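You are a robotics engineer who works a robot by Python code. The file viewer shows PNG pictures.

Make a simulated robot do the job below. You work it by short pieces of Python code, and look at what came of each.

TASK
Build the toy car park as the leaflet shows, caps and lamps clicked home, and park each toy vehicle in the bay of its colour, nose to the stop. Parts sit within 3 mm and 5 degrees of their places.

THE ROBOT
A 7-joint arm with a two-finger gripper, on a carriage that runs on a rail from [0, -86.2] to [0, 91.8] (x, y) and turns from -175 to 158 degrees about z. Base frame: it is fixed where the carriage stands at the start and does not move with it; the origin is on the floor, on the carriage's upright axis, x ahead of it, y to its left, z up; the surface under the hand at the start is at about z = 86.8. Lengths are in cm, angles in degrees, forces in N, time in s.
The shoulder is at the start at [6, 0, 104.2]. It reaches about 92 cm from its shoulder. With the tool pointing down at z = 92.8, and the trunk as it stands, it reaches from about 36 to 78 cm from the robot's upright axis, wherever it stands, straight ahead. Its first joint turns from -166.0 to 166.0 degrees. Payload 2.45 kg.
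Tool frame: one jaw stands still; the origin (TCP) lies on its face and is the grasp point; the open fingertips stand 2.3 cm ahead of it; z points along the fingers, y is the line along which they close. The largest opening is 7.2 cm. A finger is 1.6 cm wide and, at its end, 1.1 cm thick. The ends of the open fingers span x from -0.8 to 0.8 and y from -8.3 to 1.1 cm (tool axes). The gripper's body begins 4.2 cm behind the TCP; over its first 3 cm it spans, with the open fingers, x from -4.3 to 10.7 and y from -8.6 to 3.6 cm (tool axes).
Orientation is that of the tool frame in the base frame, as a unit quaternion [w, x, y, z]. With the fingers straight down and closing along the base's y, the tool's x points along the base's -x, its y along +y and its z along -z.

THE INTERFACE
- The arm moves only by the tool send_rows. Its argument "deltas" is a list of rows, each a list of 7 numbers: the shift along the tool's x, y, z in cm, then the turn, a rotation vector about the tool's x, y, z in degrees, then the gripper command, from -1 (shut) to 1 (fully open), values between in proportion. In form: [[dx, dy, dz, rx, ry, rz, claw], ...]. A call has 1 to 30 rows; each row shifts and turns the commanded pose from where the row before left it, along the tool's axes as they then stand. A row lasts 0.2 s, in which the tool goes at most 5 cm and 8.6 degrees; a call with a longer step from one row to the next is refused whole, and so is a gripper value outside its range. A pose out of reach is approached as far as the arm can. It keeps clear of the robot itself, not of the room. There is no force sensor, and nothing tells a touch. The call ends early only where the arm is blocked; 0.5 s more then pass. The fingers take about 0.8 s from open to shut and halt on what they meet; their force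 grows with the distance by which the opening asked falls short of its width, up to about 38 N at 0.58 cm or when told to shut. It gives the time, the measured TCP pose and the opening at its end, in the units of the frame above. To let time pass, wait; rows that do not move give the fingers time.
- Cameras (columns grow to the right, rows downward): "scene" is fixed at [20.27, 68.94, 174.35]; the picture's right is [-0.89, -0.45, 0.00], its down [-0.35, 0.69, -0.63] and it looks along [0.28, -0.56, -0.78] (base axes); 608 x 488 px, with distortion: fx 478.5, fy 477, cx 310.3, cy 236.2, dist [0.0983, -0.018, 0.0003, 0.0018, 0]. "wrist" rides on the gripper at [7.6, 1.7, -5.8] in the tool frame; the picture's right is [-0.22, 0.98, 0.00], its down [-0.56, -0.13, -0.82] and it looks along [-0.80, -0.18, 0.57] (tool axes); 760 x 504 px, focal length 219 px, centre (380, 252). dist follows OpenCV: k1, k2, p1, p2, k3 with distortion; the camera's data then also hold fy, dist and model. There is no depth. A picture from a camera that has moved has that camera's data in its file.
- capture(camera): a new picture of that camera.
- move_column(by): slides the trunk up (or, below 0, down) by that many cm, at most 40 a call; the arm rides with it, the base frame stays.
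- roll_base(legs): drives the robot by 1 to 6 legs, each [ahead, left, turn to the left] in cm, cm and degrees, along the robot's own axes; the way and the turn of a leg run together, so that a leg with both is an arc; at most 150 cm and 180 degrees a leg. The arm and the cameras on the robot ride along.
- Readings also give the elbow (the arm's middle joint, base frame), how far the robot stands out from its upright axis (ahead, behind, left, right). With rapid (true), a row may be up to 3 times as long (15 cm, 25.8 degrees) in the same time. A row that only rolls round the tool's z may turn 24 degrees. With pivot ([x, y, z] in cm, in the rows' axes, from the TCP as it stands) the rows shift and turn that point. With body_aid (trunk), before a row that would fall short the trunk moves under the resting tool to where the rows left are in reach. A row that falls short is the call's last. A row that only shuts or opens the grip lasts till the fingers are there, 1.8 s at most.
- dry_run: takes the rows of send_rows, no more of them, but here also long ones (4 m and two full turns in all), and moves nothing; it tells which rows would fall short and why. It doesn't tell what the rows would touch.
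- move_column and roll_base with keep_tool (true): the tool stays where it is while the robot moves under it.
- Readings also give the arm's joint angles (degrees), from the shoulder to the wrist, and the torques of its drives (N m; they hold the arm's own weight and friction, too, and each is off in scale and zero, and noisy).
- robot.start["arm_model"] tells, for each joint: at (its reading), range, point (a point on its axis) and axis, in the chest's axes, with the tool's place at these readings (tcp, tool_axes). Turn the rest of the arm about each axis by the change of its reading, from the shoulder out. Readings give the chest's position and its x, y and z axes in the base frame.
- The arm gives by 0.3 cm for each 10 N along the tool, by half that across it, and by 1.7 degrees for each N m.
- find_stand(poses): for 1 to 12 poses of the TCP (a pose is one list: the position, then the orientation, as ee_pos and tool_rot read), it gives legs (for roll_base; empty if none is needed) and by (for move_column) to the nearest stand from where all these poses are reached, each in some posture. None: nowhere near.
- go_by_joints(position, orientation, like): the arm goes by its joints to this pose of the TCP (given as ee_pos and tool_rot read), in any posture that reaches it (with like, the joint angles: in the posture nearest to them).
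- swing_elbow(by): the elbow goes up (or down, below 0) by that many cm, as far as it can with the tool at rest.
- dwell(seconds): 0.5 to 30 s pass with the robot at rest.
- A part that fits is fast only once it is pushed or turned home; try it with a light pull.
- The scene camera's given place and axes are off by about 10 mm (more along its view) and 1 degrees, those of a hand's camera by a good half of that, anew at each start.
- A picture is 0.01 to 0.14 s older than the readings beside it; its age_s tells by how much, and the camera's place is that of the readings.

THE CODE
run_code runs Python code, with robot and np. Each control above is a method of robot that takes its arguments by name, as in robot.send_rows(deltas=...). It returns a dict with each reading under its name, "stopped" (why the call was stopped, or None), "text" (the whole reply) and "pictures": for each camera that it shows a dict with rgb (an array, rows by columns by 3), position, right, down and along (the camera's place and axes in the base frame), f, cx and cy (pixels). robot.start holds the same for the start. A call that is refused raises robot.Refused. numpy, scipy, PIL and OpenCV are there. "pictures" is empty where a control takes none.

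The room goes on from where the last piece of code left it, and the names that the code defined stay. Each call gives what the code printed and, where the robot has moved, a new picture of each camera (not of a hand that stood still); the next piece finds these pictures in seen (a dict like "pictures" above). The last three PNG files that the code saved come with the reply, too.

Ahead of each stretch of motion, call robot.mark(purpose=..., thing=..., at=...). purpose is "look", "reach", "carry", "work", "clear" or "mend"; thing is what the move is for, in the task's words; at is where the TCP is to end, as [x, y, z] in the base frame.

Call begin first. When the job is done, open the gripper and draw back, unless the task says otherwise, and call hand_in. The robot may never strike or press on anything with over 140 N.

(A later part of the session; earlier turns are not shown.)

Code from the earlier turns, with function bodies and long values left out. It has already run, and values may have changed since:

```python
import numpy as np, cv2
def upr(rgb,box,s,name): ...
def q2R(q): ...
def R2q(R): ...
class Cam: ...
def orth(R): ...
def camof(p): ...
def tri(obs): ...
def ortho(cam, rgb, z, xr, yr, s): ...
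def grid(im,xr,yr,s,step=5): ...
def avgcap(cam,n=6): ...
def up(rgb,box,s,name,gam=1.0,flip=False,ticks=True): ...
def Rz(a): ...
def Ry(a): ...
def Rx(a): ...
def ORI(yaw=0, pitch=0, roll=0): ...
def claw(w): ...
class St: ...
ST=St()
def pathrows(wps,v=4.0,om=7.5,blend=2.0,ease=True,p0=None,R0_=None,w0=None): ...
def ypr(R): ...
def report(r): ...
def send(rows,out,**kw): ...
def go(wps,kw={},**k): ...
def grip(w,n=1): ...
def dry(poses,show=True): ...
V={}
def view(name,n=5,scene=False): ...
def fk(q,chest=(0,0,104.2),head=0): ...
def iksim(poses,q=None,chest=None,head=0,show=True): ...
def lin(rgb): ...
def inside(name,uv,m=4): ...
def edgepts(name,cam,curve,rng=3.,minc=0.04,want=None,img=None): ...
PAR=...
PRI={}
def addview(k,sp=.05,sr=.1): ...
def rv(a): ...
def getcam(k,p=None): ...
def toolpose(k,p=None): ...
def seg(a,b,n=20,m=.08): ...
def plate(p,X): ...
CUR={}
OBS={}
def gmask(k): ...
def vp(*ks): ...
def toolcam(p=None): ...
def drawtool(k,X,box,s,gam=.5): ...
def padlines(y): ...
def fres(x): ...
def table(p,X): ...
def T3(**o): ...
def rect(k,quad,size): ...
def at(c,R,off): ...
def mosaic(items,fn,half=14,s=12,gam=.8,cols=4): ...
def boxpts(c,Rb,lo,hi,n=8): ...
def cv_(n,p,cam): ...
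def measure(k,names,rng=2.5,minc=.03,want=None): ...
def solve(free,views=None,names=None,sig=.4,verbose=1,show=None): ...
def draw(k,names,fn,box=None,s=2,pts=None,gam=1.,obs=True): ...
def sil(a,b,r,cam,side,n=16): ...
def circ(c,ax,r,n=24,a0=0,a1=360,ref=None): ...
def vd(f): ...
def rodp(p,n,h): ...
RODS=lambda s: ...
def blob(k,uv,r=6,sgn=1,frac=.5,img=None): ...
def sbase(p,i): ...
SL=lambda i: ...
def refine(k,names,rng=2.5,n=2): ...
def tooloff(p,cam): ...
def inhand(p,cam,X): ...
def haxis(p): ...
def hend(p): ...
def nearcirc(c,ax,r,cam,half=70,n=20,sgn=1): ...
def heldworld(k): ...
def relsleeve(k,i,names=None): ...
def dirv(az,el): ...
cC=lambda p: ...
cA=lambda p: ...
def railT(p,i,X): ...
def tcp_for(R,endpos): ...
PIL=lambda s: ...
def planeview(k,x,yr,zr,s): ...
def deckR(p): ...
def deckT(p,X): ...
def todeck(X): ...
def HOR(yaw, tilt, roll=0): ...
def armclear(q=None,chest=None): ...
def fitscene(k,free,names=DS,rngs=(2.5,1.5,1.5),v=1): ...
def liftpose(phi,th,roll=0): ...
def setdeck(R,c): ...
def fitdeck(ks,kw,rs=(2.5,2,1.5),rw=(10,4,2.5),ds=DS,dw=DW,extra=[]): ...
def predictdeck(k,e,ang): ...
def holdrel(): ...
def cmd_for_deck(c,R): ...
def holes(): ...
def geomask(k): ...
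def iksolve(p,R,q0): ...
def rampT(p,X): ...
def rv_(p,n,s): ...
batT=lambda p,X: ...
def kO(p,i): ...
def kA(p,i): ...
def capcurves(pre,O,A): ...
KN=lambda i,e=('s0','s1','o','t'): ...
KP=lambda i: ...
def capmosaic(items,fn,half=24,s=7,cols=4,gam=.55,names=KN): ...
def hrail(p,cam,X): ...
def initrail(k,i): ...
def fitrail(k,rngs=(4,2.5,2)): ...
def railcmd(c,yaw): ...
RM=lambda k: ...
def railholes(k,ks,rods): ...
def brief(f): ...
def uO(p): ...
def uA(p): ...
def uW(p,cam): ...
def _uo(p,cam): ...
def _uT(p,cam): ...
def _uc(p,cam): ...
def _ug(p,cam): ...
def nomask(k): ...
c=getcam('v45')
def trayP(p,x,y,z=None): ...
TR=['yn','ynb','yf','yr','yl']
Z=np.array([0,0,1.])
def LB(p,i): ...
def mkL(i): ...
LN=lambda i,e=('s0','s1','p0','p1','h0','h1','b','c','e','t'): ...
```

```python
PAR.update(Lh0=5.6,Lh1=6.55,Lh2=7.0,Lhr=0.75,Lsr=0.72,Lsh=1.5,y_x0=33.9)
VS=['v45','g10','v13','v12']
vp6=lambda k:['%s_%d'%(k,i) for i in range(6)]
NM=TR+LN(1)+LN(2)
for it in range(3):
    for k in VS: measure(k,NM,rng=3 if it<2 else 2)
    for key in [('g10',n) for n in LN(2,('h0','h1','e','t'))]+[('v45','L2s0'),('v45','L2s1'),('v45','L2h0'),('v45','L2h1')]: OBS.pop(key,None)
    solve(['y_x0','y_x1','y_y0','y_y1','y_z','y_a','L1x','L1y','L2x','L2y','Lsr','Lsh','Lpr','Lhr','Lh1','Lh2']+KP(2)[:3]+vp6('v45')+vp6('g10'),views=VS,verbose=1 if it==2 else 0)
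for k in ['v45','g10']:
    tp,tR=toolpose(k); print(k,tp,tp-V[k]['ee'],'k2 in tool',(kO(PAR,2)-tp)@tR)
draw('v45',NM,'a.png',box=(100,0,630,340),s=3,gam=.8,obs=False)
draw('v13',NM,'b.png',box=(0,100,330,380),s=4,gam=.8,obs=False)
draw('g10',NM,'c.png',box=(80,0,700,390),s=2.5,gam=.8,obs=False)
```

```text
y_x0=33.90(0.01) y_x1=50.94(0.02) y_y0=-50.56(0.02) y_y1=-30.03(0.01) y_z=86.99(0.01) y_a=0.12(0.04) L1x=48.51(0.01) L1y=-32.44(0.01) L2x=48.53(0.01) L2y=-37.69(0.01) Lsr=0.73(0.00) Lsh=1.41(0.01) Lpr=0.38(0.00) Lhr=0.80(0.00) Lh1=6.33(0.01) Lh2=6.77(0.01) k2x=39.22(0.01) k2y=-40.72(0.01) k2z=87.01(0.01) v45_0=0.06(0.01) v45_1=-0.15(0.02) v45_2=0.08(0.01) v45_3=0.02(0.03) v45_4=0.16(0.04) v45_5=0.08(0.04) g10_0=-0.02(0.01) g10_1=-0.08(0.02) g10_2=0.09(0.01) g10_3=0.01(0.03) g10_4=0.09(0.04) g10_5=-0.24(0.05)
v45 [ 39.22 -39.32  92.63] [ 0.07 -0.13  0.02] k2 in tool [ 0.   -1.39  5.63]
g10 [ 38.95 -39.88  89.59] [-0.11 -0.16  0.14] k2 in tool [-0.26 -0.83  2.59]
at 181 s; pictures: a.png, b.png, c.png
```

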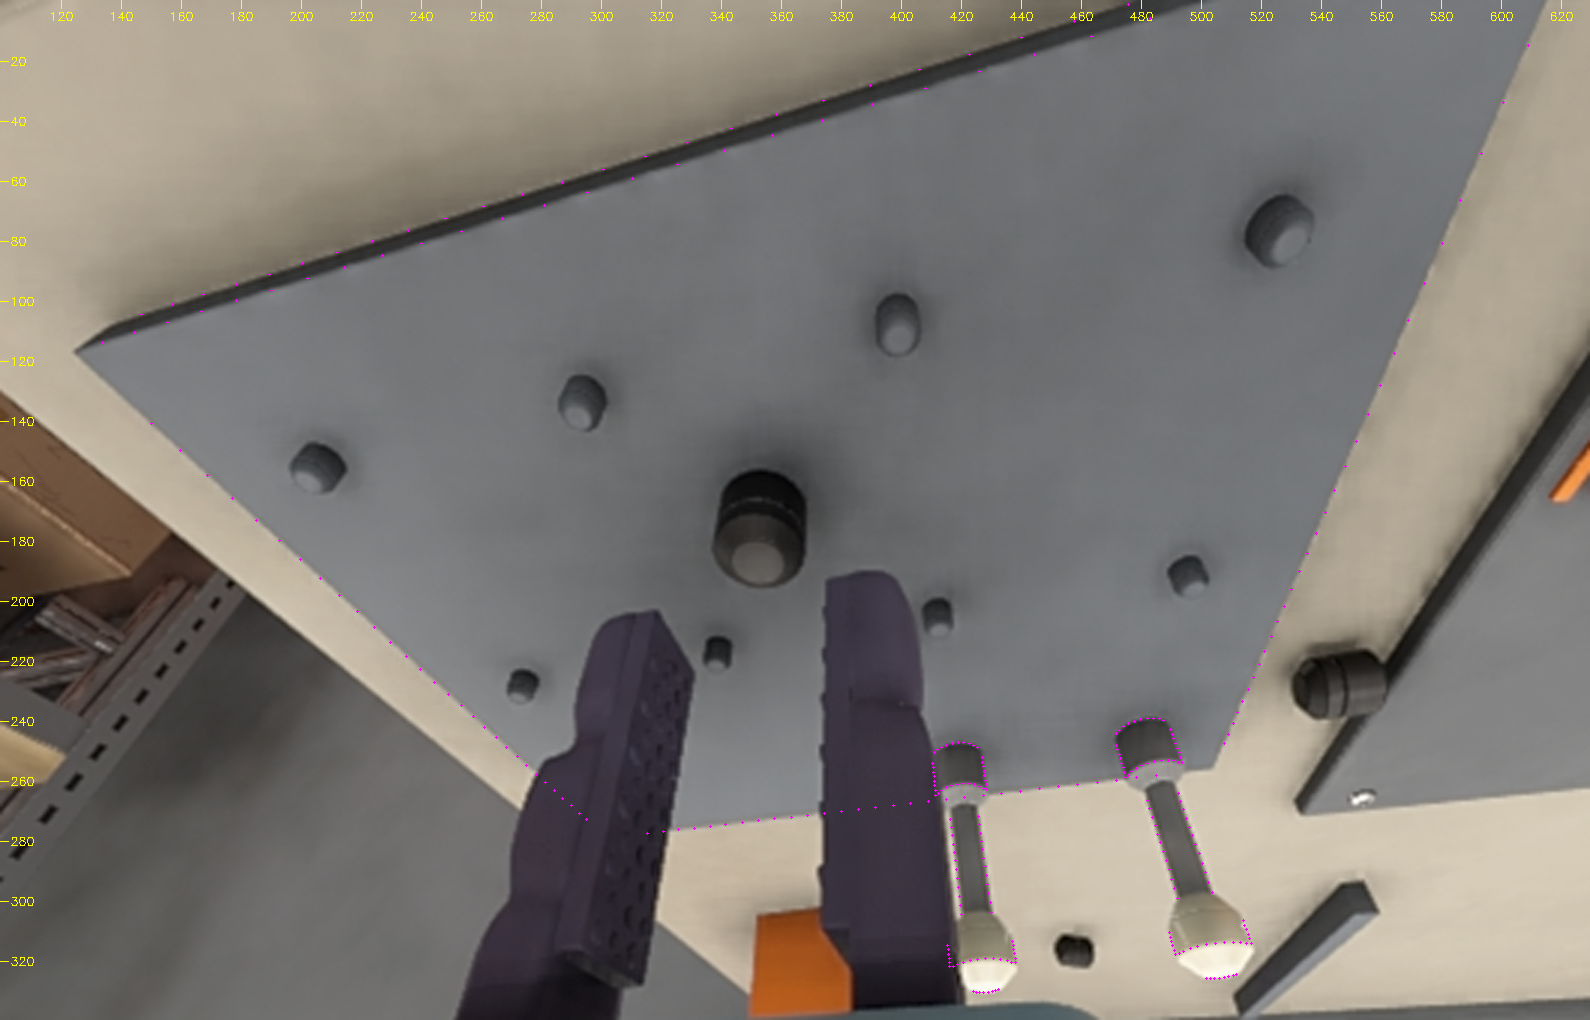

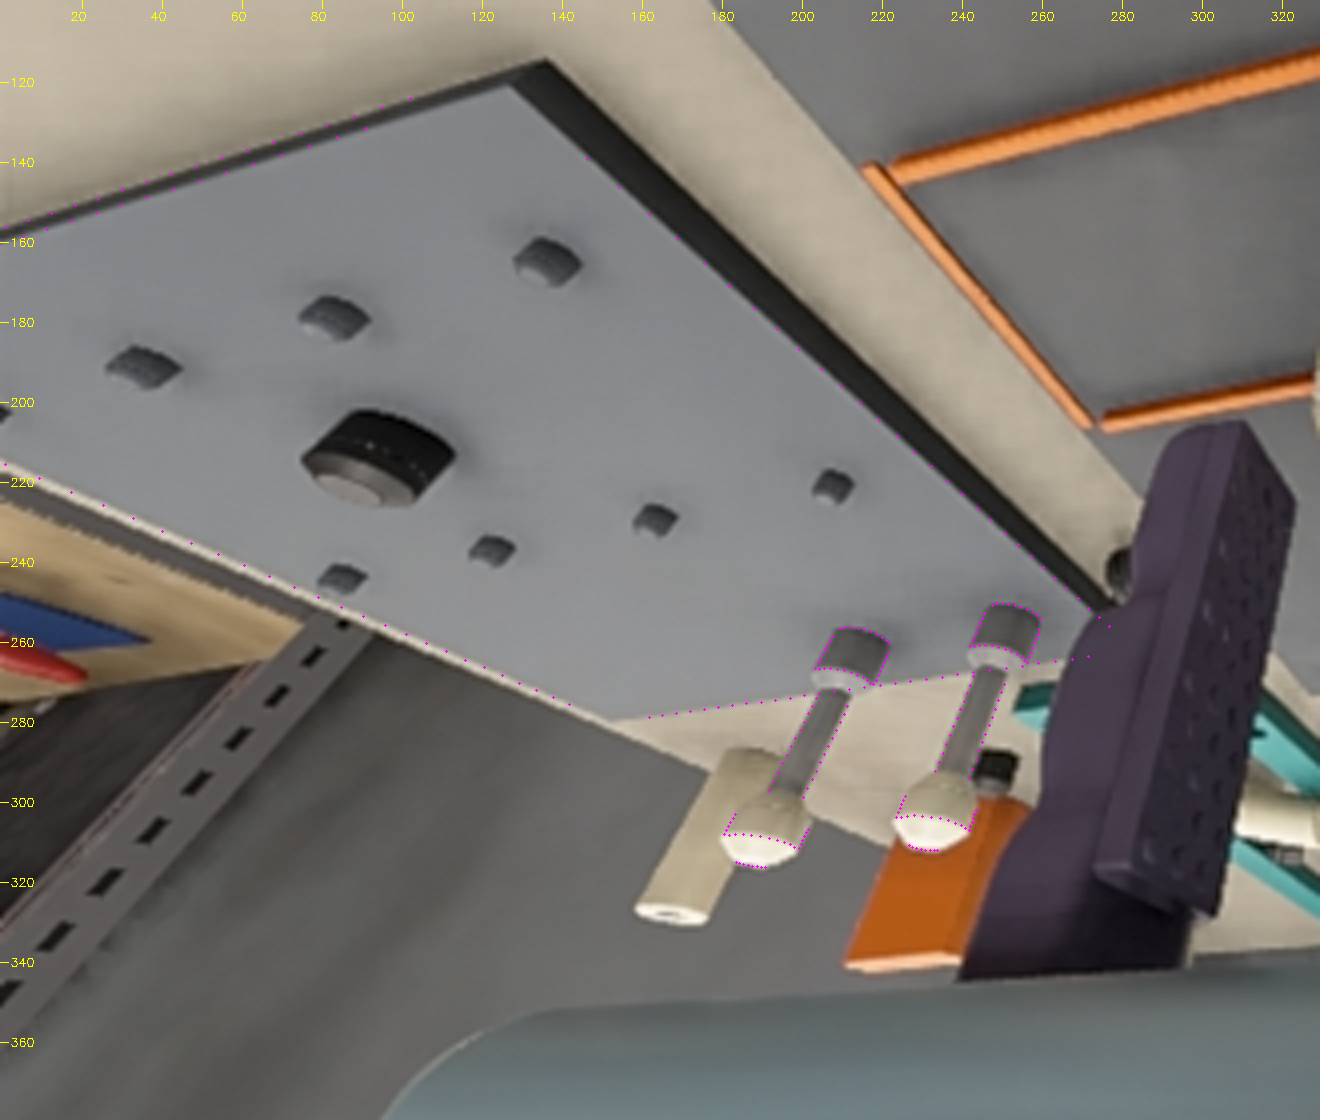

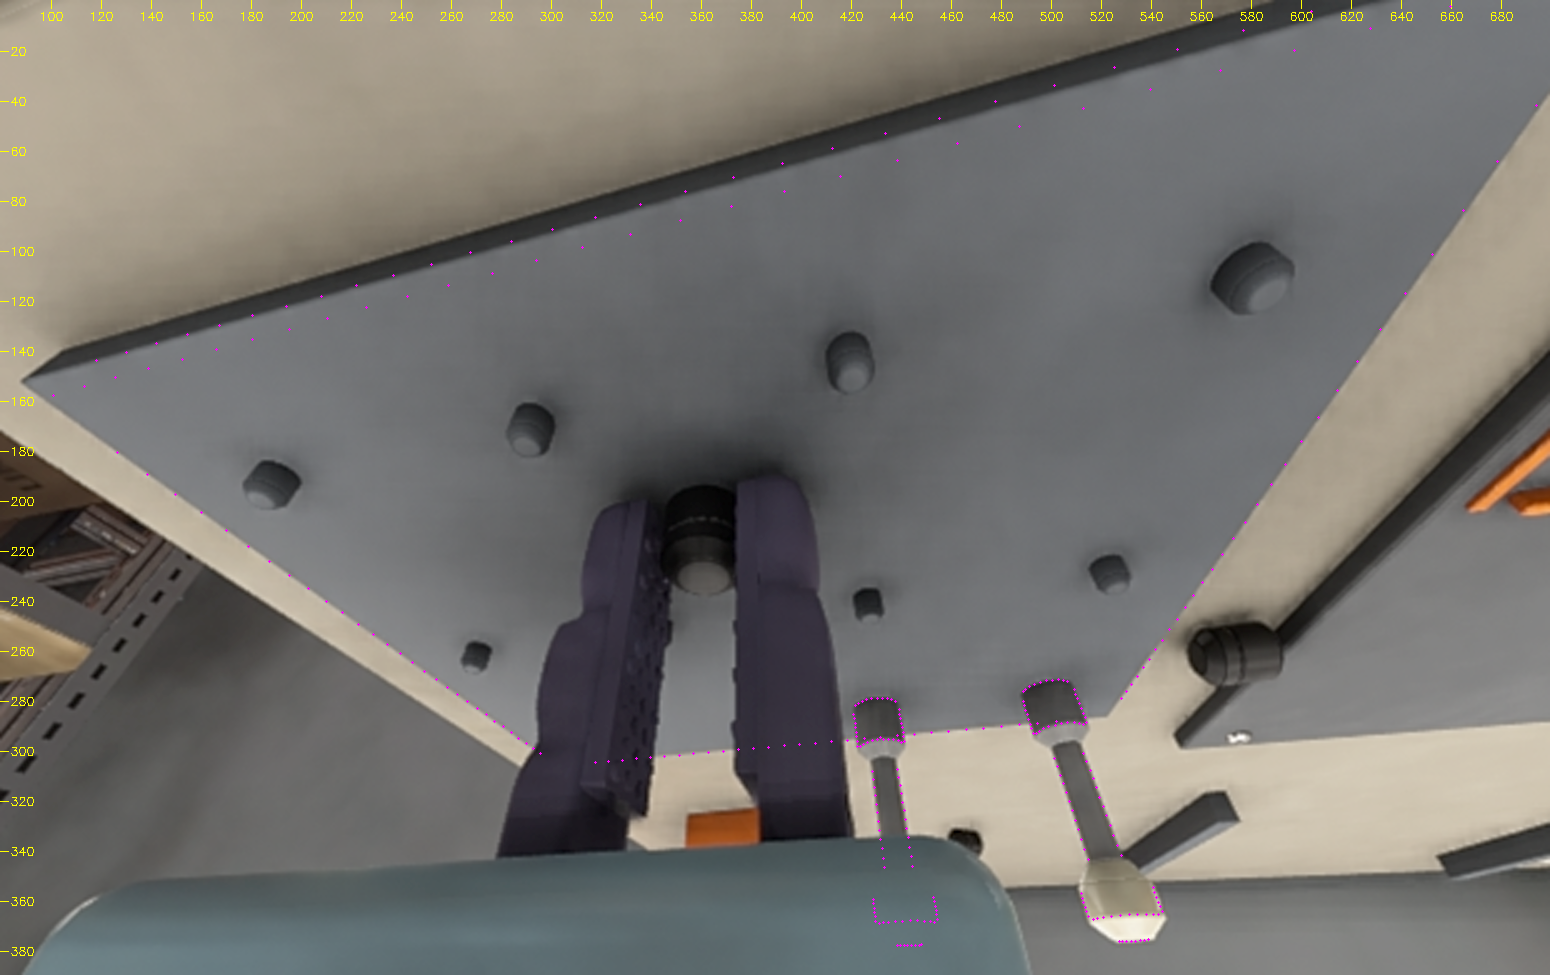

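```python
k='g10'
for n in ['yn','ynb']: OBS.pop((k,n),None)
PAR['g10_0']+=0.25
for it in range(3):
    measure(k,NM+['tr','pr','pf','prb'],rng=3 if it<2 else 2)
    for key in [('g10',n) for n in LN(2,('h0','h1','e','t'))]: OBS.pop(key,None)
    solve(vp6('g10'),views=['g10'],verbose=0)
solve(['y_x0','y_x1','y_y0','y_y1','y_z','y_a','L1x','L1y','L2x','L2y','Lsr','Lsh','Lpr','Lhr','Lh1','Lh2']+KP(2)[:3]+vp6('v45')+vp6('g10'),views=VS,verbose=2)
for k in ['v45','g10']:
    tp,tR=toolpose(k); print(k,tp,tp-V[k]['ee'],'k2 in tool',(kO(PAR,2)-tp)@tR)
draw('g10',NM,'c.png',box=(80,0,700,390),s=2.5,gam=.8,obs=False)
```

```text
y_x0=33.89(0.01) y_x1=50.92(0.02) y_y0=-50.52(0.02) y_y1=-30.05(0.01) y_z=87.02(0.01) y_a=0.12(0.04) L1x=48.50(0.01) L1y=-32.44(0.01) L2x=48.52(0.01) L2y=-37.65(0.01) Lsr=0.73(0.00) Lsh=1.41(0.01) Lpr=0.38(0.00) Lhr=0.80(0.00) Lh1=6.30(0.01) Lh2=6.75(0.01) k2x=39.21(0.01) k2y=-40.71(0.01) k2z=87.01(0.01) v45_0=0.04(0.01) v45_1=-0.12(0.02) v45_2=0.07(0.01) v45_3=-0.02(0.03) v45_4=0.12(0.03) v45_5=0.05(0.04) g10_0=0.18(0.01) g10_1=-0.13(0.02) g10_2=0.10(0.01) g10_3=-0.02(0.03) g10_4=0.20(0.04) g10_5=0.11(0.05)
  v12 pf:0.2/31 gr:0.0/14 gn:0.0/14 bn:-0.1/14 br:0.0/14 rodA0:-0.0/22 rodA1:0.2/24 rodC1:-0.2/18 rodC0:0.2/18 s1o:0.1/32 s1i:-0.1/24 s1s0:2.4/15 s1s1:2.7/16 tipC:0.4/11 k2s0:0.1/8 k2s1:0.7/8 k2o:0.2/14 k2c:-0.4/9 k4s0:0.1/7 k4s1:0.7/8 k4o:-0.3/14 yf:-0.1/25 yr:-1.5/18 yl:0.4/30 L1s0:0.0/8 L1s1:0.2/7 L1p0:0.1/12 L1p1:0.1/12 L1h0:-0.8/5 L1b:0.0/10 L1c:-0.1/10 L1e:-0.2/10 L1t:-0.1/8 L2s0:0.0/7 L2s1:0.2/8 L2p0:0.1/12 L2p1:0.1/12 L2h1:0.1/6 L2b:0.0/10 L2c:-0.1/10 L2e:-0.2/10 L2t:0.1/8 L1h1:0.3/4 L2h0:0.2/6
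  v13 pf:0.0/30 gr:0.1/14 gn:-0.0/10 rodA0:-0.1/19 rodA1:0.1/17 s1o:0.7/31 s1i:-0.3/24 s1s0:-0.0/14 s1s1:0.0/16 tipC:-0.4/11 k2s0:-0.6/8 k2s1:-0.1/8 k2o:-0.1/14 k2c:0.0/9 yn:-0.3/16 yf:0.1/25 yr:-1.8/5 yl:0.5/27 ynb:-0.1/14 L1s0:-0.3/8 L1s1:-0.2/8 L1p0:-0.2/12 L1p1:-0.2/12 L1h0:0.0/6 L1h1:0.5/4 L1b:-0.1/10 L1c:-0.1/10 L1e:-0.2/10 L1t:-0.0/8 L2s0:-0.3/8 L2s1:-0.2/8 L2p0:-0.3/12 L2p1:-0.4/12 L2h0:0.0/6 L2h1:-0.2/4 L2b:0.0/10 L2c:-0.1/10 L2e:-0.2/10 L2t:-0.1/8
  v45 tr:0.1/15 pr:-0.3/20 pf:0.3/14 prb:1.3/20 batn:-0.3/6 batr:-0.3/30 k4s0:-0.0/7 k4s1:0.2/8 k4t:0.1/10 k2o:-0.1/14 k2s0:0.0/8 k2s1:-0.0/8 k2T:0.0/13 yn:-0.0/24 yf:0.1/15 yr:0.0/22 yl:-0.2/30 ynb:0.0/25 L1s0:0.1/8 L1s1:-0.0/8 L1p0:0.1/12 L1p1:0.0/12 L1h0:-0.8/5 L1h1:0.3/5 L1b:-0.0/10 L1c:-0.2/10 L1e:0.2/10 L1t:-0.1/8 L2p0:-0.1/12 L2b:0.1/5 L2c:-0.0/5 L2e:0.3/5
  g10 tr:0.3/11 pr:-0.5/18 pf:0.6/11 prb:1.1/19 batn:0.2/6 k4s0:0.3/6 k4s1:0.5/8 k4t:-0.1/10 yf:-0.1/14 yr:0.1/26 yl:-0.1/29 L1s0:0.0/8 L1s1:-0.2/8 L1p0:0.0/12 L1p1:-0.1/12 L1h0:0.6/6 L1h1:-0.3/6 L1b:0.2/10 L1c:0.1/10 L2s0:0.0/8 L2p0:0.0/7 L2p1:0.2/6 L2b:0.2/9 L2c:0.2/9 L1e:0.2/10 L1t:0.2/8 yn:-0.1/26 ynb:0.3/26
v45 [ 39.21 -39.3   92.63] [ 0.06 -0.11  0.02] k2 in tool [ 0.01 -1.39  5.62]
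g10 [ 39.15 -39.88  89.58] [ 0.09 -0.16  0.13] k2 in tool [-0.06 -0.82  2.57]
at 181 s; pictures: c.png
```

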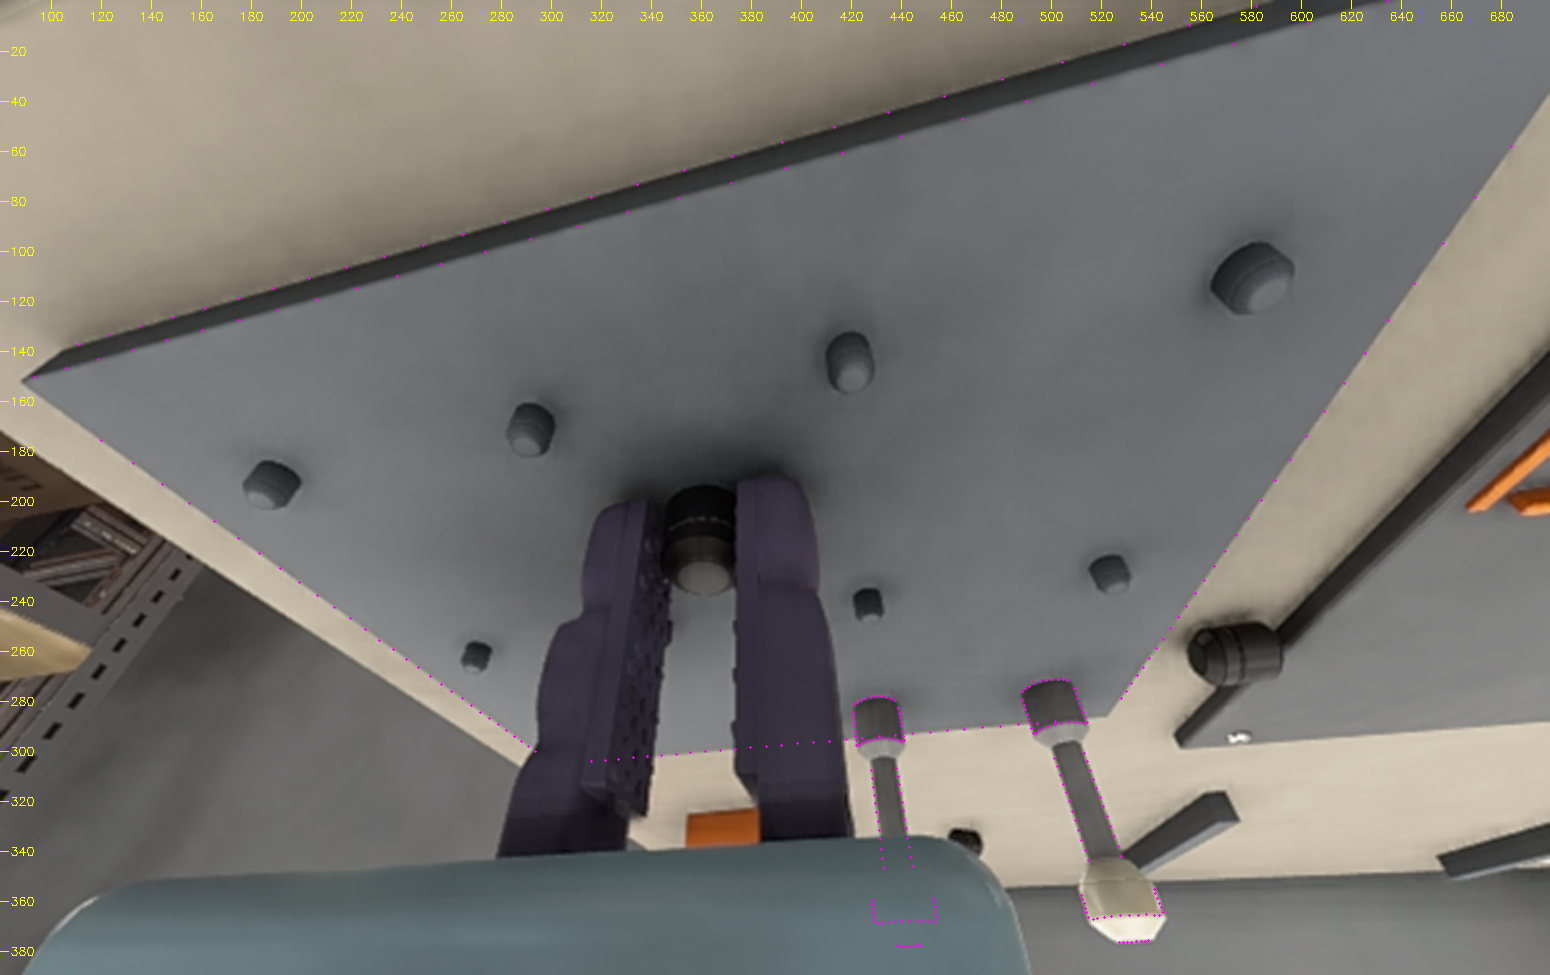

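```python
def measU(k,names=('uo','uT','uc'),rng=1.8):
    m0=V[k]['mask'].copy(); m=np.zeros_like(m0); m[:,372:]=1; V[k]['mask']=m
    try: measure(k,list(names),rng=rng)
    finally: V[k]['mask']=m0
k='g10'
PAR.update(u0=-0.2,u1=-0.8,u2=2.57,ua=0,ub=0)
print({n:PRI.get(n) for n in ['u0','kr','kL','kt','kc','k2z']})
for _ in range(3):
    measU(k); solve(['u0','u1'],views=[k],names=['uo','uT','uc'],verbose=2 if _==2 else 0)
draw(k,['uo','uT','uc'],'a.png',box=(330,180,390,245),s=14,gam=.55)
sv=dict(PAR)
solve(['u0','u1','ua','ub'],views=[k],names=['uo','uT','uc'],verbose=2)
PAR.update(sv)
# same edges on the free-standing cap, for comparison
c=getcam('v45'); print(measure('v45',['k2c'],rng=1.5)); draw('v45',KN(2,('s0','s1','o','T')),'b.png',box=(325,145,385,205),s=14,gam=.55)
```

```text
{'u0': None, 'kr': None, 'kL': None, 'kt': None, 'kc': None, 'k2z': None}
u0=-0.18(0.01) u1=-0.80(0.01)
  g10 uo:-0.5/10 uT:-0.0/13 uc:0.2/8
u0=-0.12(0.01) u1=-0.79(0.03) ua=-1.87(0.47) ub=-0.43(1.02)
  g10 uo:-0.0/10 uT:-0.1/13 uc:-0.0/8
None
at 181 s; pictures: a.png, b.png
```

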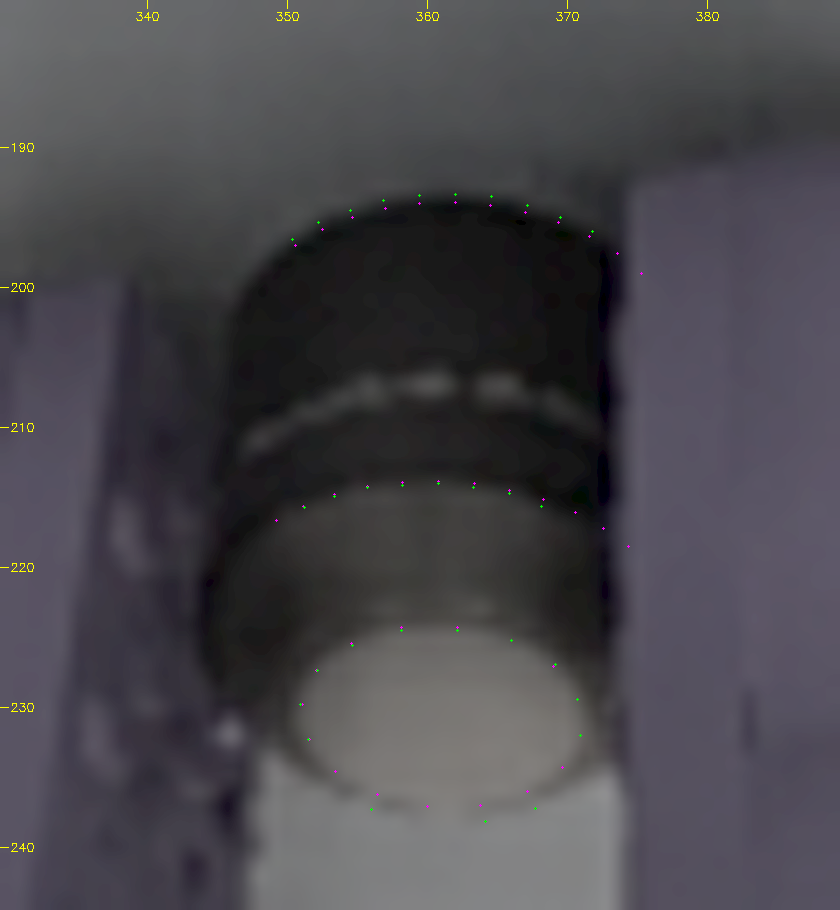

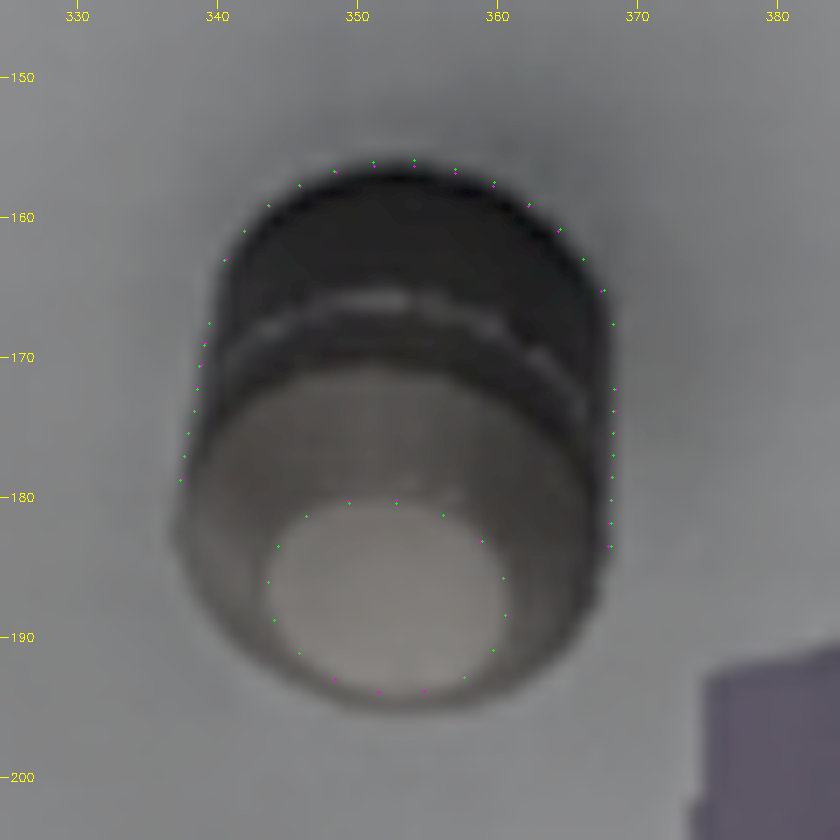

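```python
PAR.update(u0=-0.15,u1=-0.8,u2=2.57,ua=-1.0,ub=0)
def rodtip(n): return rodp(PAR,n,PAR['rh']) 
print({n:rodtip(n) for n in 'ABCD'},PAR['rh'],PAR['pz'])
R=ORI(0); bo=np.array([.2,-.05,.05])
hov=np.array([35.46,-6.23,95.76+1.5])-R@uO(PAR)+bo
print(hov)
robot.mark(purpose='carry',thing='cap',at=list(np.round(hov-[0,0,2.45],2)))
r=go([(ST.p+[0,0,3.0],R,None),((38.3,-30,98.5),R,None),(hov+[0,-5,0.6],R,None),(hov,R,None)])
view('v46',scene=True); k='v46'; addview(k,.15,.15); geomask(k)
draw(k,['dn','dr','dnb','drb','lh1','Pn','Pr','Pl','Pf','Yn','Yr','Yl','pn','tipC','upC0','upC1','uo','uT'],'a.png',s=2,obs=False,gam=.8)
```

```text
{'A': array([53.46, -6.21, 95.76]), 'B': array([53.43, 22.8 , 95.76]), 'C': array([35.46, -6.23, 95.76]), 'D': array([35.43, 22.78, 95.76])} 8.95 86.80661131005584
[35.51 -5.48 99.88]
t 184.1 ee [35.12 -5.28 99.86] err [-0.39  0.2  -0.02] rerr [ 0.11  0.   -0.11] w 1.55 stop None
   q [-90.2, 35.1, -58.1, 116.3, 23.4, 59.2, -5.7] tq [-0.15, -16.64, -5.01, -5.58, 0.01, -0.14, -0.1] chest [-0.0, -37.66, 104.33]
at 184 s; pictures: scene, wrist, a.png
```

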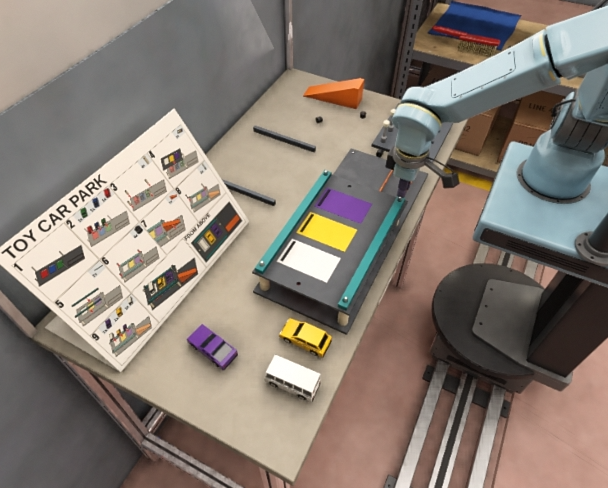

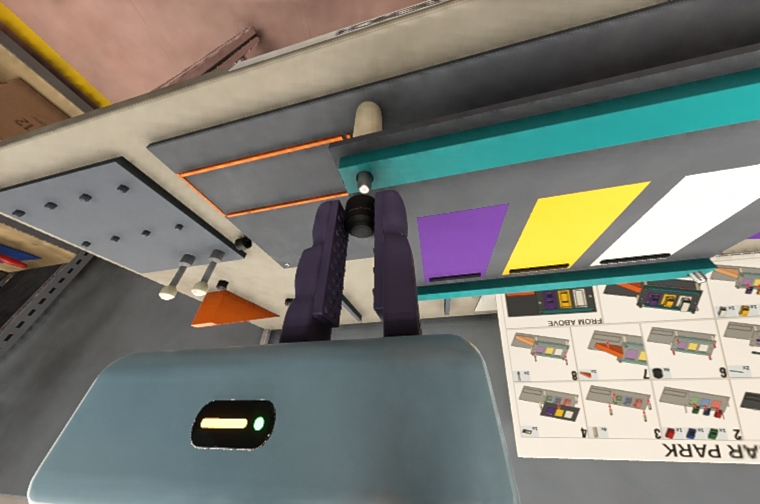

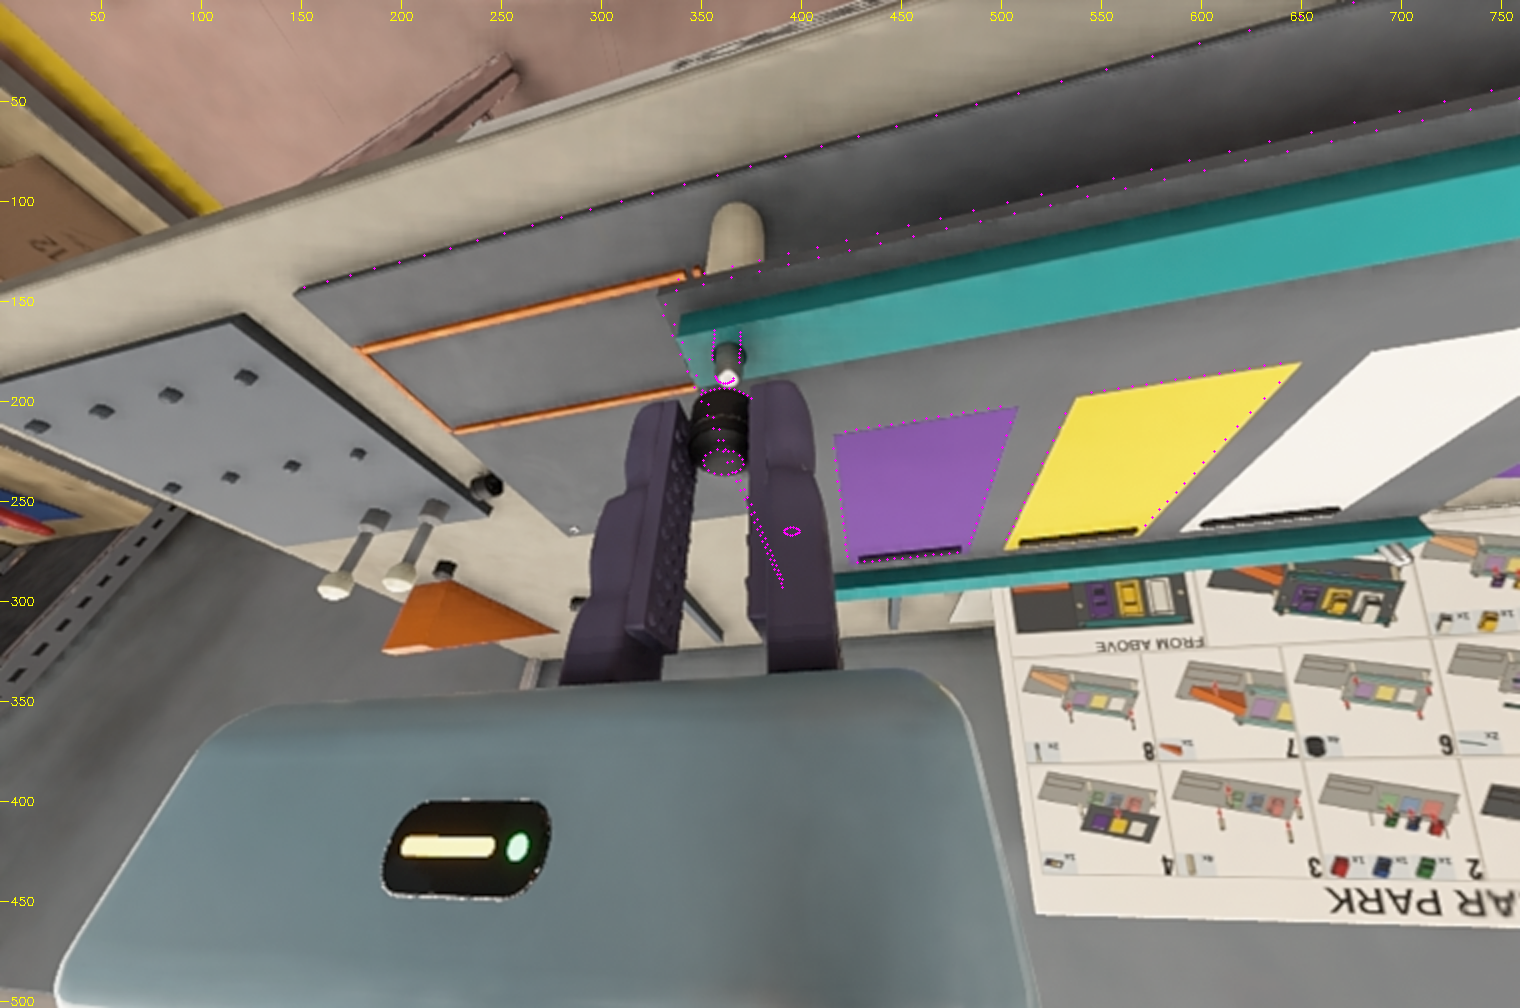

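```python
k='v46'
DB=[a+b for a in 'PYW' for b in 'nflr']
tp,tR=refine(k,[n for n in DB if n[1]!='f']+['yl','yn','pr','pf','pn']+LN(1,('p0','p1'))+LN(2,('p0','p1')),rng=3)
solve(vp6(k),views=[k],verbose=2)
for _ in range(2):
    measU(k); solve(['u0','u1'],views=[k],names=['uo','uT','uc'],verbose=2 if _==1 else 0)
O,A=uW(PAR,getcam(k)); print('cap bottom',O,A,'rod',rodtip('C'))
draw(k,['tipC','upC0','upC1','uo','uT','uc','dn','dr'],'a.png',box=(325,135,405,245),s=10,gam=.7)
```

```text
v46_0=-0.05(0.01) v46_1=-0.04(0.01) v46_2=-0.04(0.02) v46_3=-0.06(0.02) v46_4=0.02(0.05) v46_5=-0.04(0.01)
v46 TCP [35.19 -5.36 99.87] -cmd [-0.32  0.12 -0.01] rot [-0.09 -0.01  0.06]
v46_0=-0.05(0.01) v46_1=-0.04(0.01) v46_2=-0.04(0.02) v46_3=-0.06(0.02) v46_4=0.02(0.05) v46_5=-0.04(0.01)
  v46 Pn:-0.4/14 Pl:-0.0/14 Pr:-0.0/14 Yn:-0.0/14 Yl:0.2/14 Yr:-0.1/14 Wn:0.1/7 Wl:0.0/10 Wr:-0.3/14 yl:-0.2/30 yn:0.4/22 pr:0.2/18 pf:-0.3/5 pn:0.1/9 L1p0:0.1/12 L1p1:0.2/12 L2p0:-0.0/12 L2p1:0.2/12
u0=-0.16(0.01) u1=-0.80(0.01)
  v46 uo:0.0/7 uT:-0.3/14 uc:0.0/8
cap bottom [35.35 -6.17 97.3 ] [0.02 0.   1.  ] rod [35.46 -6.23 95.76]
at 184 s; pictures: a.png
```

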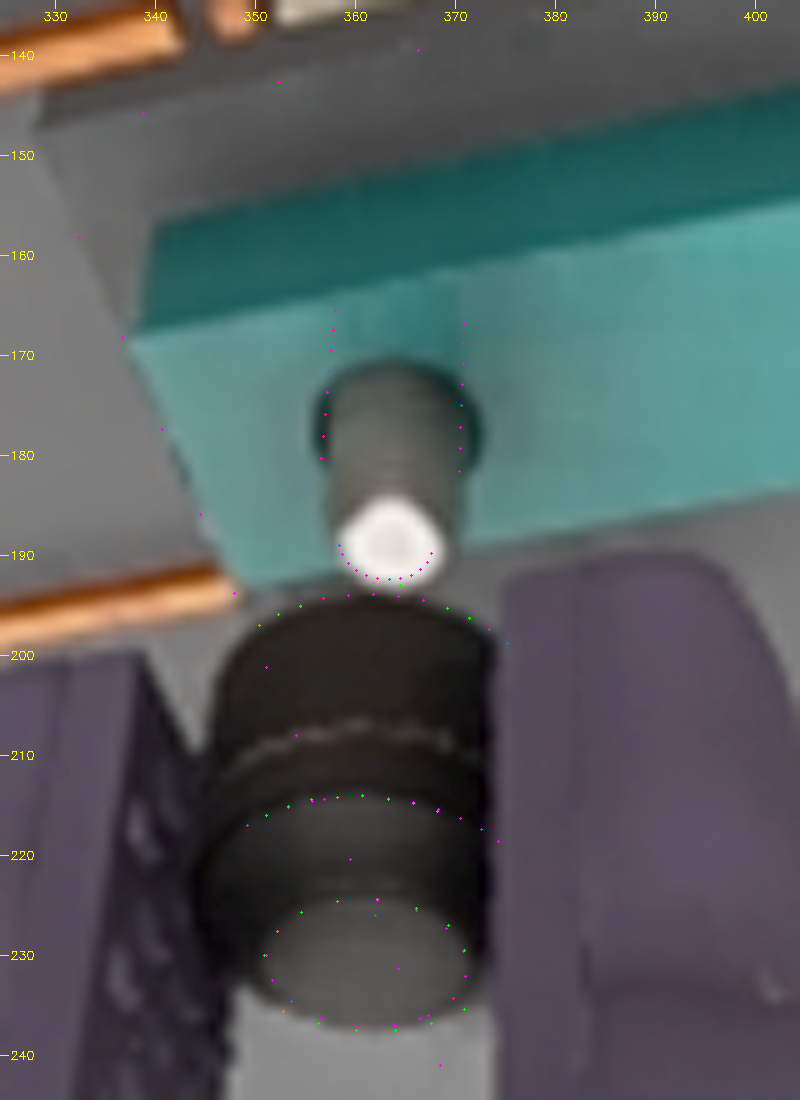

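```python
c=getcam(k)
print(c.proj(rodtip('C')[None]))
b=blob(k,(363.5,189),r=7,sgn=1,frac=0.5); print(b)
for uv in [(363.5,189.0)]:
    print(c.onz(np.array([uv]),95.76), c.onz(np.array([uv]),95.8))
print('hole',c.onz(np.array([[364.3,177.5]]),94.8))
```

```text
[[363.09 188.77]]
[363.64 188.96]
[[35.48 -6.21 95.76]] [[35.45 -6.2  95.8 ]]
hole [[35.44 -6.2  94.8 ]]
at 184 s; pictures: none, as the robot has not moved
```

```python
p0=ST.p.copy(); R=ORI(0)
d=np.array([0.12,-0.04,0])
robot.mark(purpose='carry',thing='cap',at=list(np.round(p0+d-[0,0,2.5],2)))
r=go([(p0+d-[0,0,1.1],R,None,0.7),(p0+d-[0,0,2.05],R,None,0.3)])
def capchk(k,names,rng=3,box=(325,135,405,245),fn='a.png',extra=(),free=('u0','u1'),scene=False,shift=None):
    view(k,scene=scene); addview(k,.15,.15); geomask(k)
    if shift is not None:
        for i in range(3): PAR['%s_%d'%(k,i)]=shift[i]
    tp,tR=refine(k,names,rng=rng)
    solve(vp6(k),views=[k],verbose=2)
    for _ in range(2):
        measU(k); solve(list(free),views=[k],names=['uo','uT','uc'],verbose=2 if _==1 else 0)
    O,A=uW(PAR,getcam(k)); print('cap bottom',O,'axis',A,'ee',V[k]['ee'])
    draw(k,['uo','uT','uc']+list(extra),fn,box=box,s=10,gam=.7)
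    return O
RN=[n for n in DB if n[1]!='f']+['yl','yn','pr','pf','pn']+LN(1,('p0','p1'))+LN(2,('p0','p1'))
O=capchk('v47',RN)
```

```text
t 185.7 ee [35.39 -5.35 97.88] err [-0.24  0.17  0.05] rerr [ 0.11  0.   -0.11] w 1.55 stop None
   q [-88.2, 36.8, -55.8, 117.3, 26.9, 56.2, -7.1] tq [0.19, -16.23, -5.23, -5.12, -0.02, -0.12, -0.07] chest [-0.0, -37.66, 104.33]
v47_0=0.03(0.01) v47_1=-0.06(0.01) v47_2=0.07(0.02) v47_3=-0.14(0.02) v47_4=0.05(0.05) v47_5=-0.08(0.02)
v47 TCP [35.41 -5.44 97.79] -cmd [-0.22  0.08 -0.04] rot [ 0.   -0.03  0.05]
v47_0=0.03(0.01) v47_1=-0.06(0.01) v47_2=0.07(0.02) v47_3=-0.14(0.02) v47_4=0.05(0.05) v47_5=-0.08(0.02)
  v47 Pn:-0.8/14 Pl:-0.1/14 Pr:-0.0/14 Yn:-0.0/14 Yl:0.2/14 Yr:-0.1/14 Wn:0.1/3 Wl:0.1/7 Wr:-0.3/14 yl:-0.1/30 yn:0.8/16 pr:0.2/22 pf:-0.2/5 pn:0.2/19 L1p0:0.0/12 L1p1:0.2/12 L2p0:-0.1/12 L2p1:0.1/11
u0=-0.16(0.01) u1=-0.81(0.01)
  v47 uo:0.1/10 uT:-0.3/15 uc:-0.0/8
cap bottom [35.57 -6.25 95.23] axis [ 0.02 -0.    1.  ] ee [35.39 -5.35 97.88]
at 186 s; pictures: scene, wrist, a.png
```

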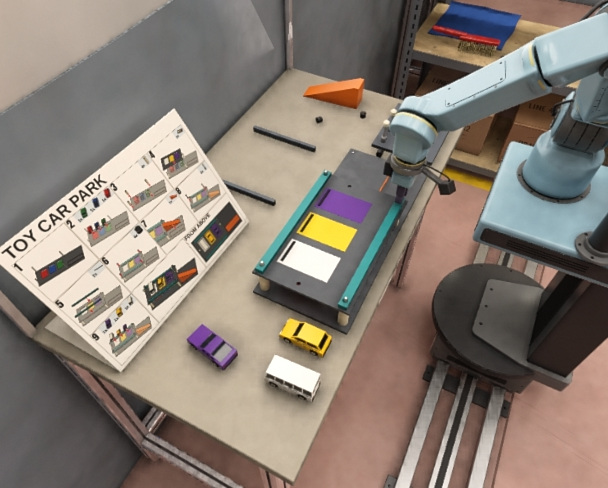

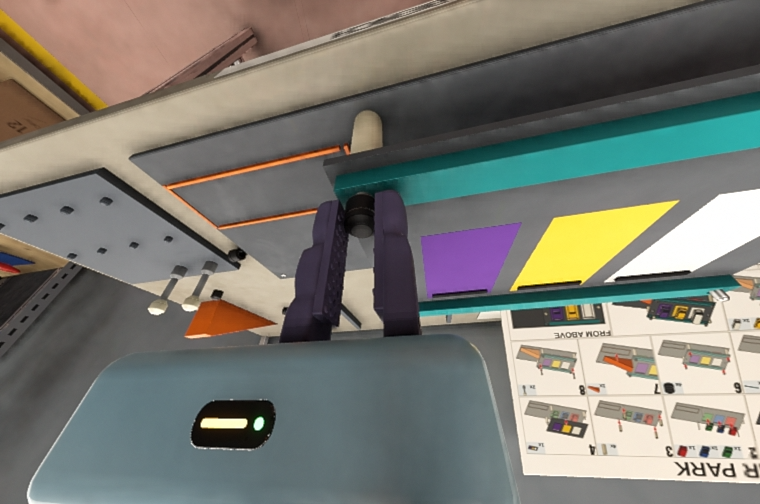

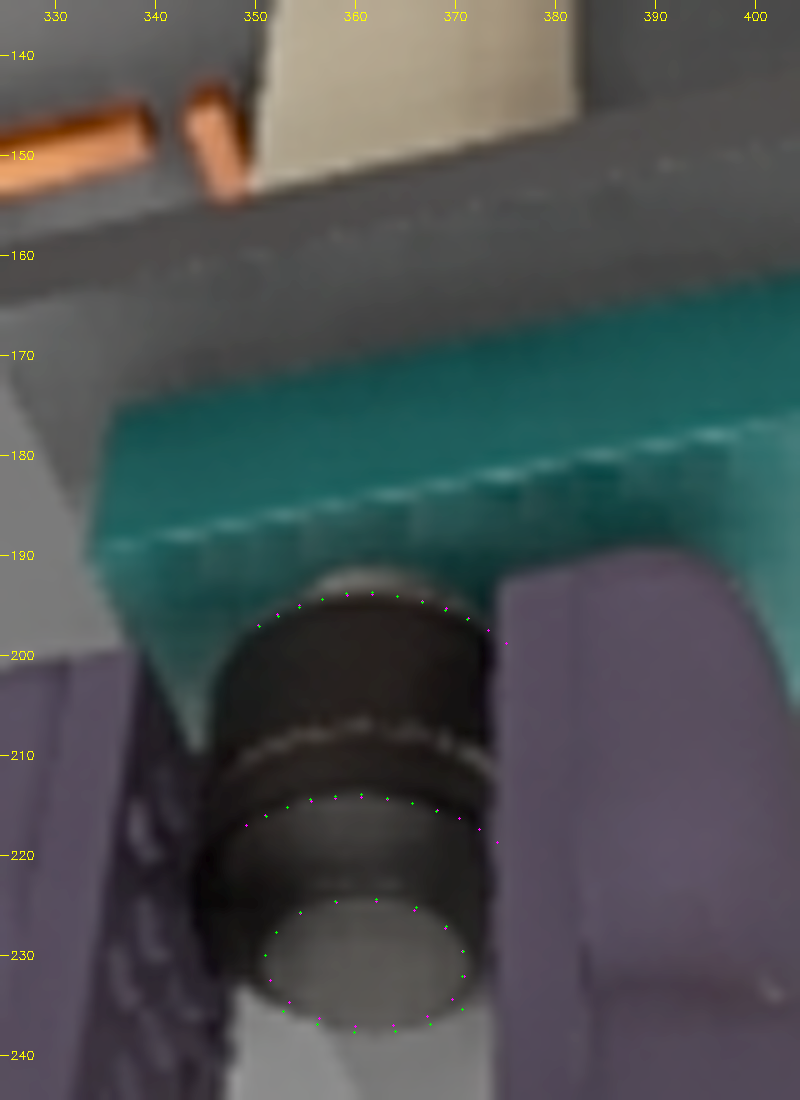

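```python
p1=ST.p.copy()
robot.mark(purpose='work',thing='cap',at=list(np.round(p1-[0,0,.45],2)))
r=go([(p1+[-0.04,0,-0.98],R,None,0.25)])
O=capchk('v48',RN,free=('u2','u1'),shift=(0,0,0))
```

```text
t 187.0 ee [35.37 -5.37 97.43] err [-0.22  0.15  0.58] rerr [ 0.11 -0.11 -0.11] w 1.55 stop None
   q [-87.7, 37.3, -55.2, 117.5, 27.7, 55.5, -7.4] tq [0.72, -11.74, -3.96, -2.67, -0.23, -0.42, 0.05] chest [0.02, -37.53, 104.25]
v48_0=0.01(0.01) v48_1=0.02(0.01) v48_2=0.00(0.02) v48_3=-0.07(0.02) v48_4=0.03(0.05) v48_5=0.02(0.02)
v48 TCP [35.4  -5.43 97.39] -cmd [-0.19  0.09  0.54] rot [ 0.07 -0.04  0.06]
v48_0=0.01(0.01) v48_1=0.02(0.01) v48_2=0.00(0.02) v48_3=-0.07(0.02) v48_4=0.03(0.05) v48_5=0.02(0.02)
  v48 Pn:-0.3/14 Pl:-0.0/14 Pr:-0.1/14 Yn:0.0/14 Yl:0.2/14 Yr:-0.1/14 Wl:0.1/6 Wr:-0.3/14 yl:-0.2/30 yn:0.9/15 pr:0.3/21 pf:-0.2/6 pn:0.2/28 L1p0:0.1/12 L1p1:0.1/12 L2p0:-0.1/12 L2p1:0.1/11
u2=2.57(0.01) u1=-0.81(0.01)
  v48 uo:0.1/10 uT:-0.2/14 uc:0.0/9
cap bottom [35.57 -6.23 94.83] axis [ 0.02 -0.    1.  ] ee [35.37 -5.37 97.43]
at 187 s; pictures: scene, wrist, a.png
```

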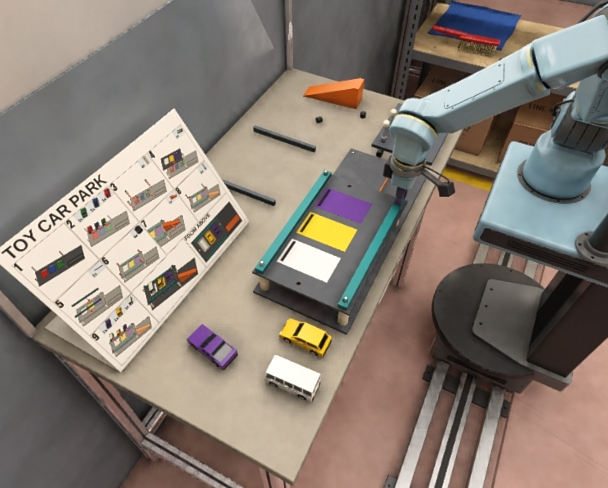

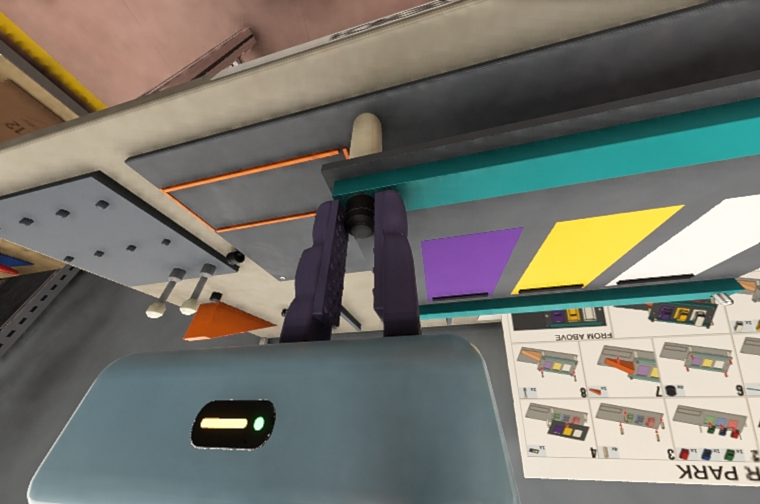

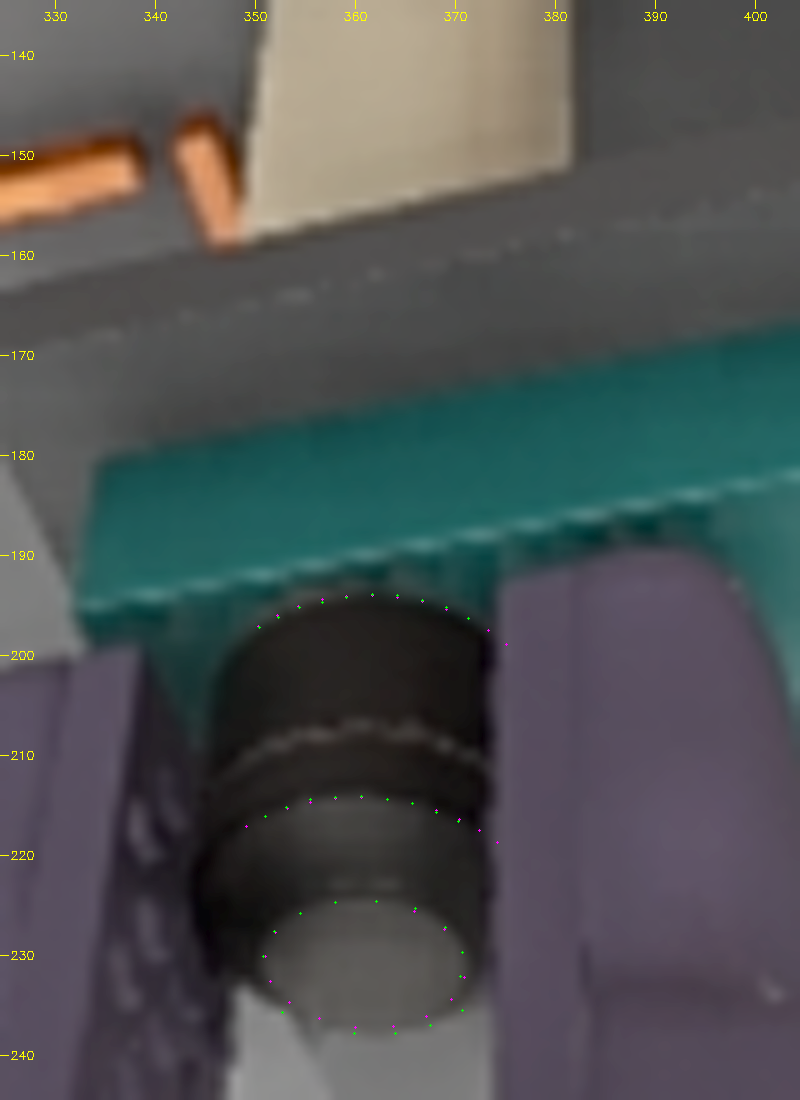

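```python
pp=ST.p.copy()
r=go([(np.array([pp[0],pp[1],97.43+0.22]),R,None,0.3)])
O=capchk('v49',RN,free=('u2','u1'))
print([robot.dwell.__name__] if False else '')
```

```text
t 188.1 ee [35.37 -5.37 97.43] err [-0.22  0.15 -0.22] rerr [0.11 0.   0.  ] w 1.55 stop None
   q [-87.8, 37.0, -55.2, 117.5, 27.5, 55.6, -7.2] tq [-0.24, -19.56, -6.59, -6.52, -0.11, -0.05, 0.01] chest [-0.03, -37.54, 104.25]
v49_0=0.02(0.01) v49_1=0.03(0.01) v49_2=-0.01(0.02) v49_3=-0.11(0.02) v49_4=0.01(0.05) v49_5=0.00(0.02)
v49 TCP [35.42 -5.42 97.39] -cmd [-0.17  0.1  -0.26] rot [0.01 0.02 0.08]
v49_0=0.02(0.01) v49_1=0.03(0.01) v49_2=-0.01(0.02) v49_3=-0.11(0.02) v49_4=0.01(0.05) v49_5=0.00(0.02)
  v49 Pn:-0.4/14 Pl:-0.0/14 Pr:-0.0/14 Yn:0.0/14 Yl:0.2/14 Yr:-0.1/14 Wl:0.1/6 Wr:-0.4/14 yl:-0.2/30 yn:0.8/15 pr:0.2/19 pf:-0.2/6 pn:0.1/21 L1p0:-0.0/12 L1p1:0.2/12 L2p0:-0.0/12 L2p1:0.2/11
u2=2.57(0.01) u1=-0.81(0.01)
  v49 uo:-0.0/10 uT:-0.2/15 uc:0.0/9
cap bottom [35.58 -6.23 94.82] axis [ 0.02 -0.    1.  ] ee [35.37 -5.37 97.43]
at 188 s; pictures: scene, wrist, a.png
```

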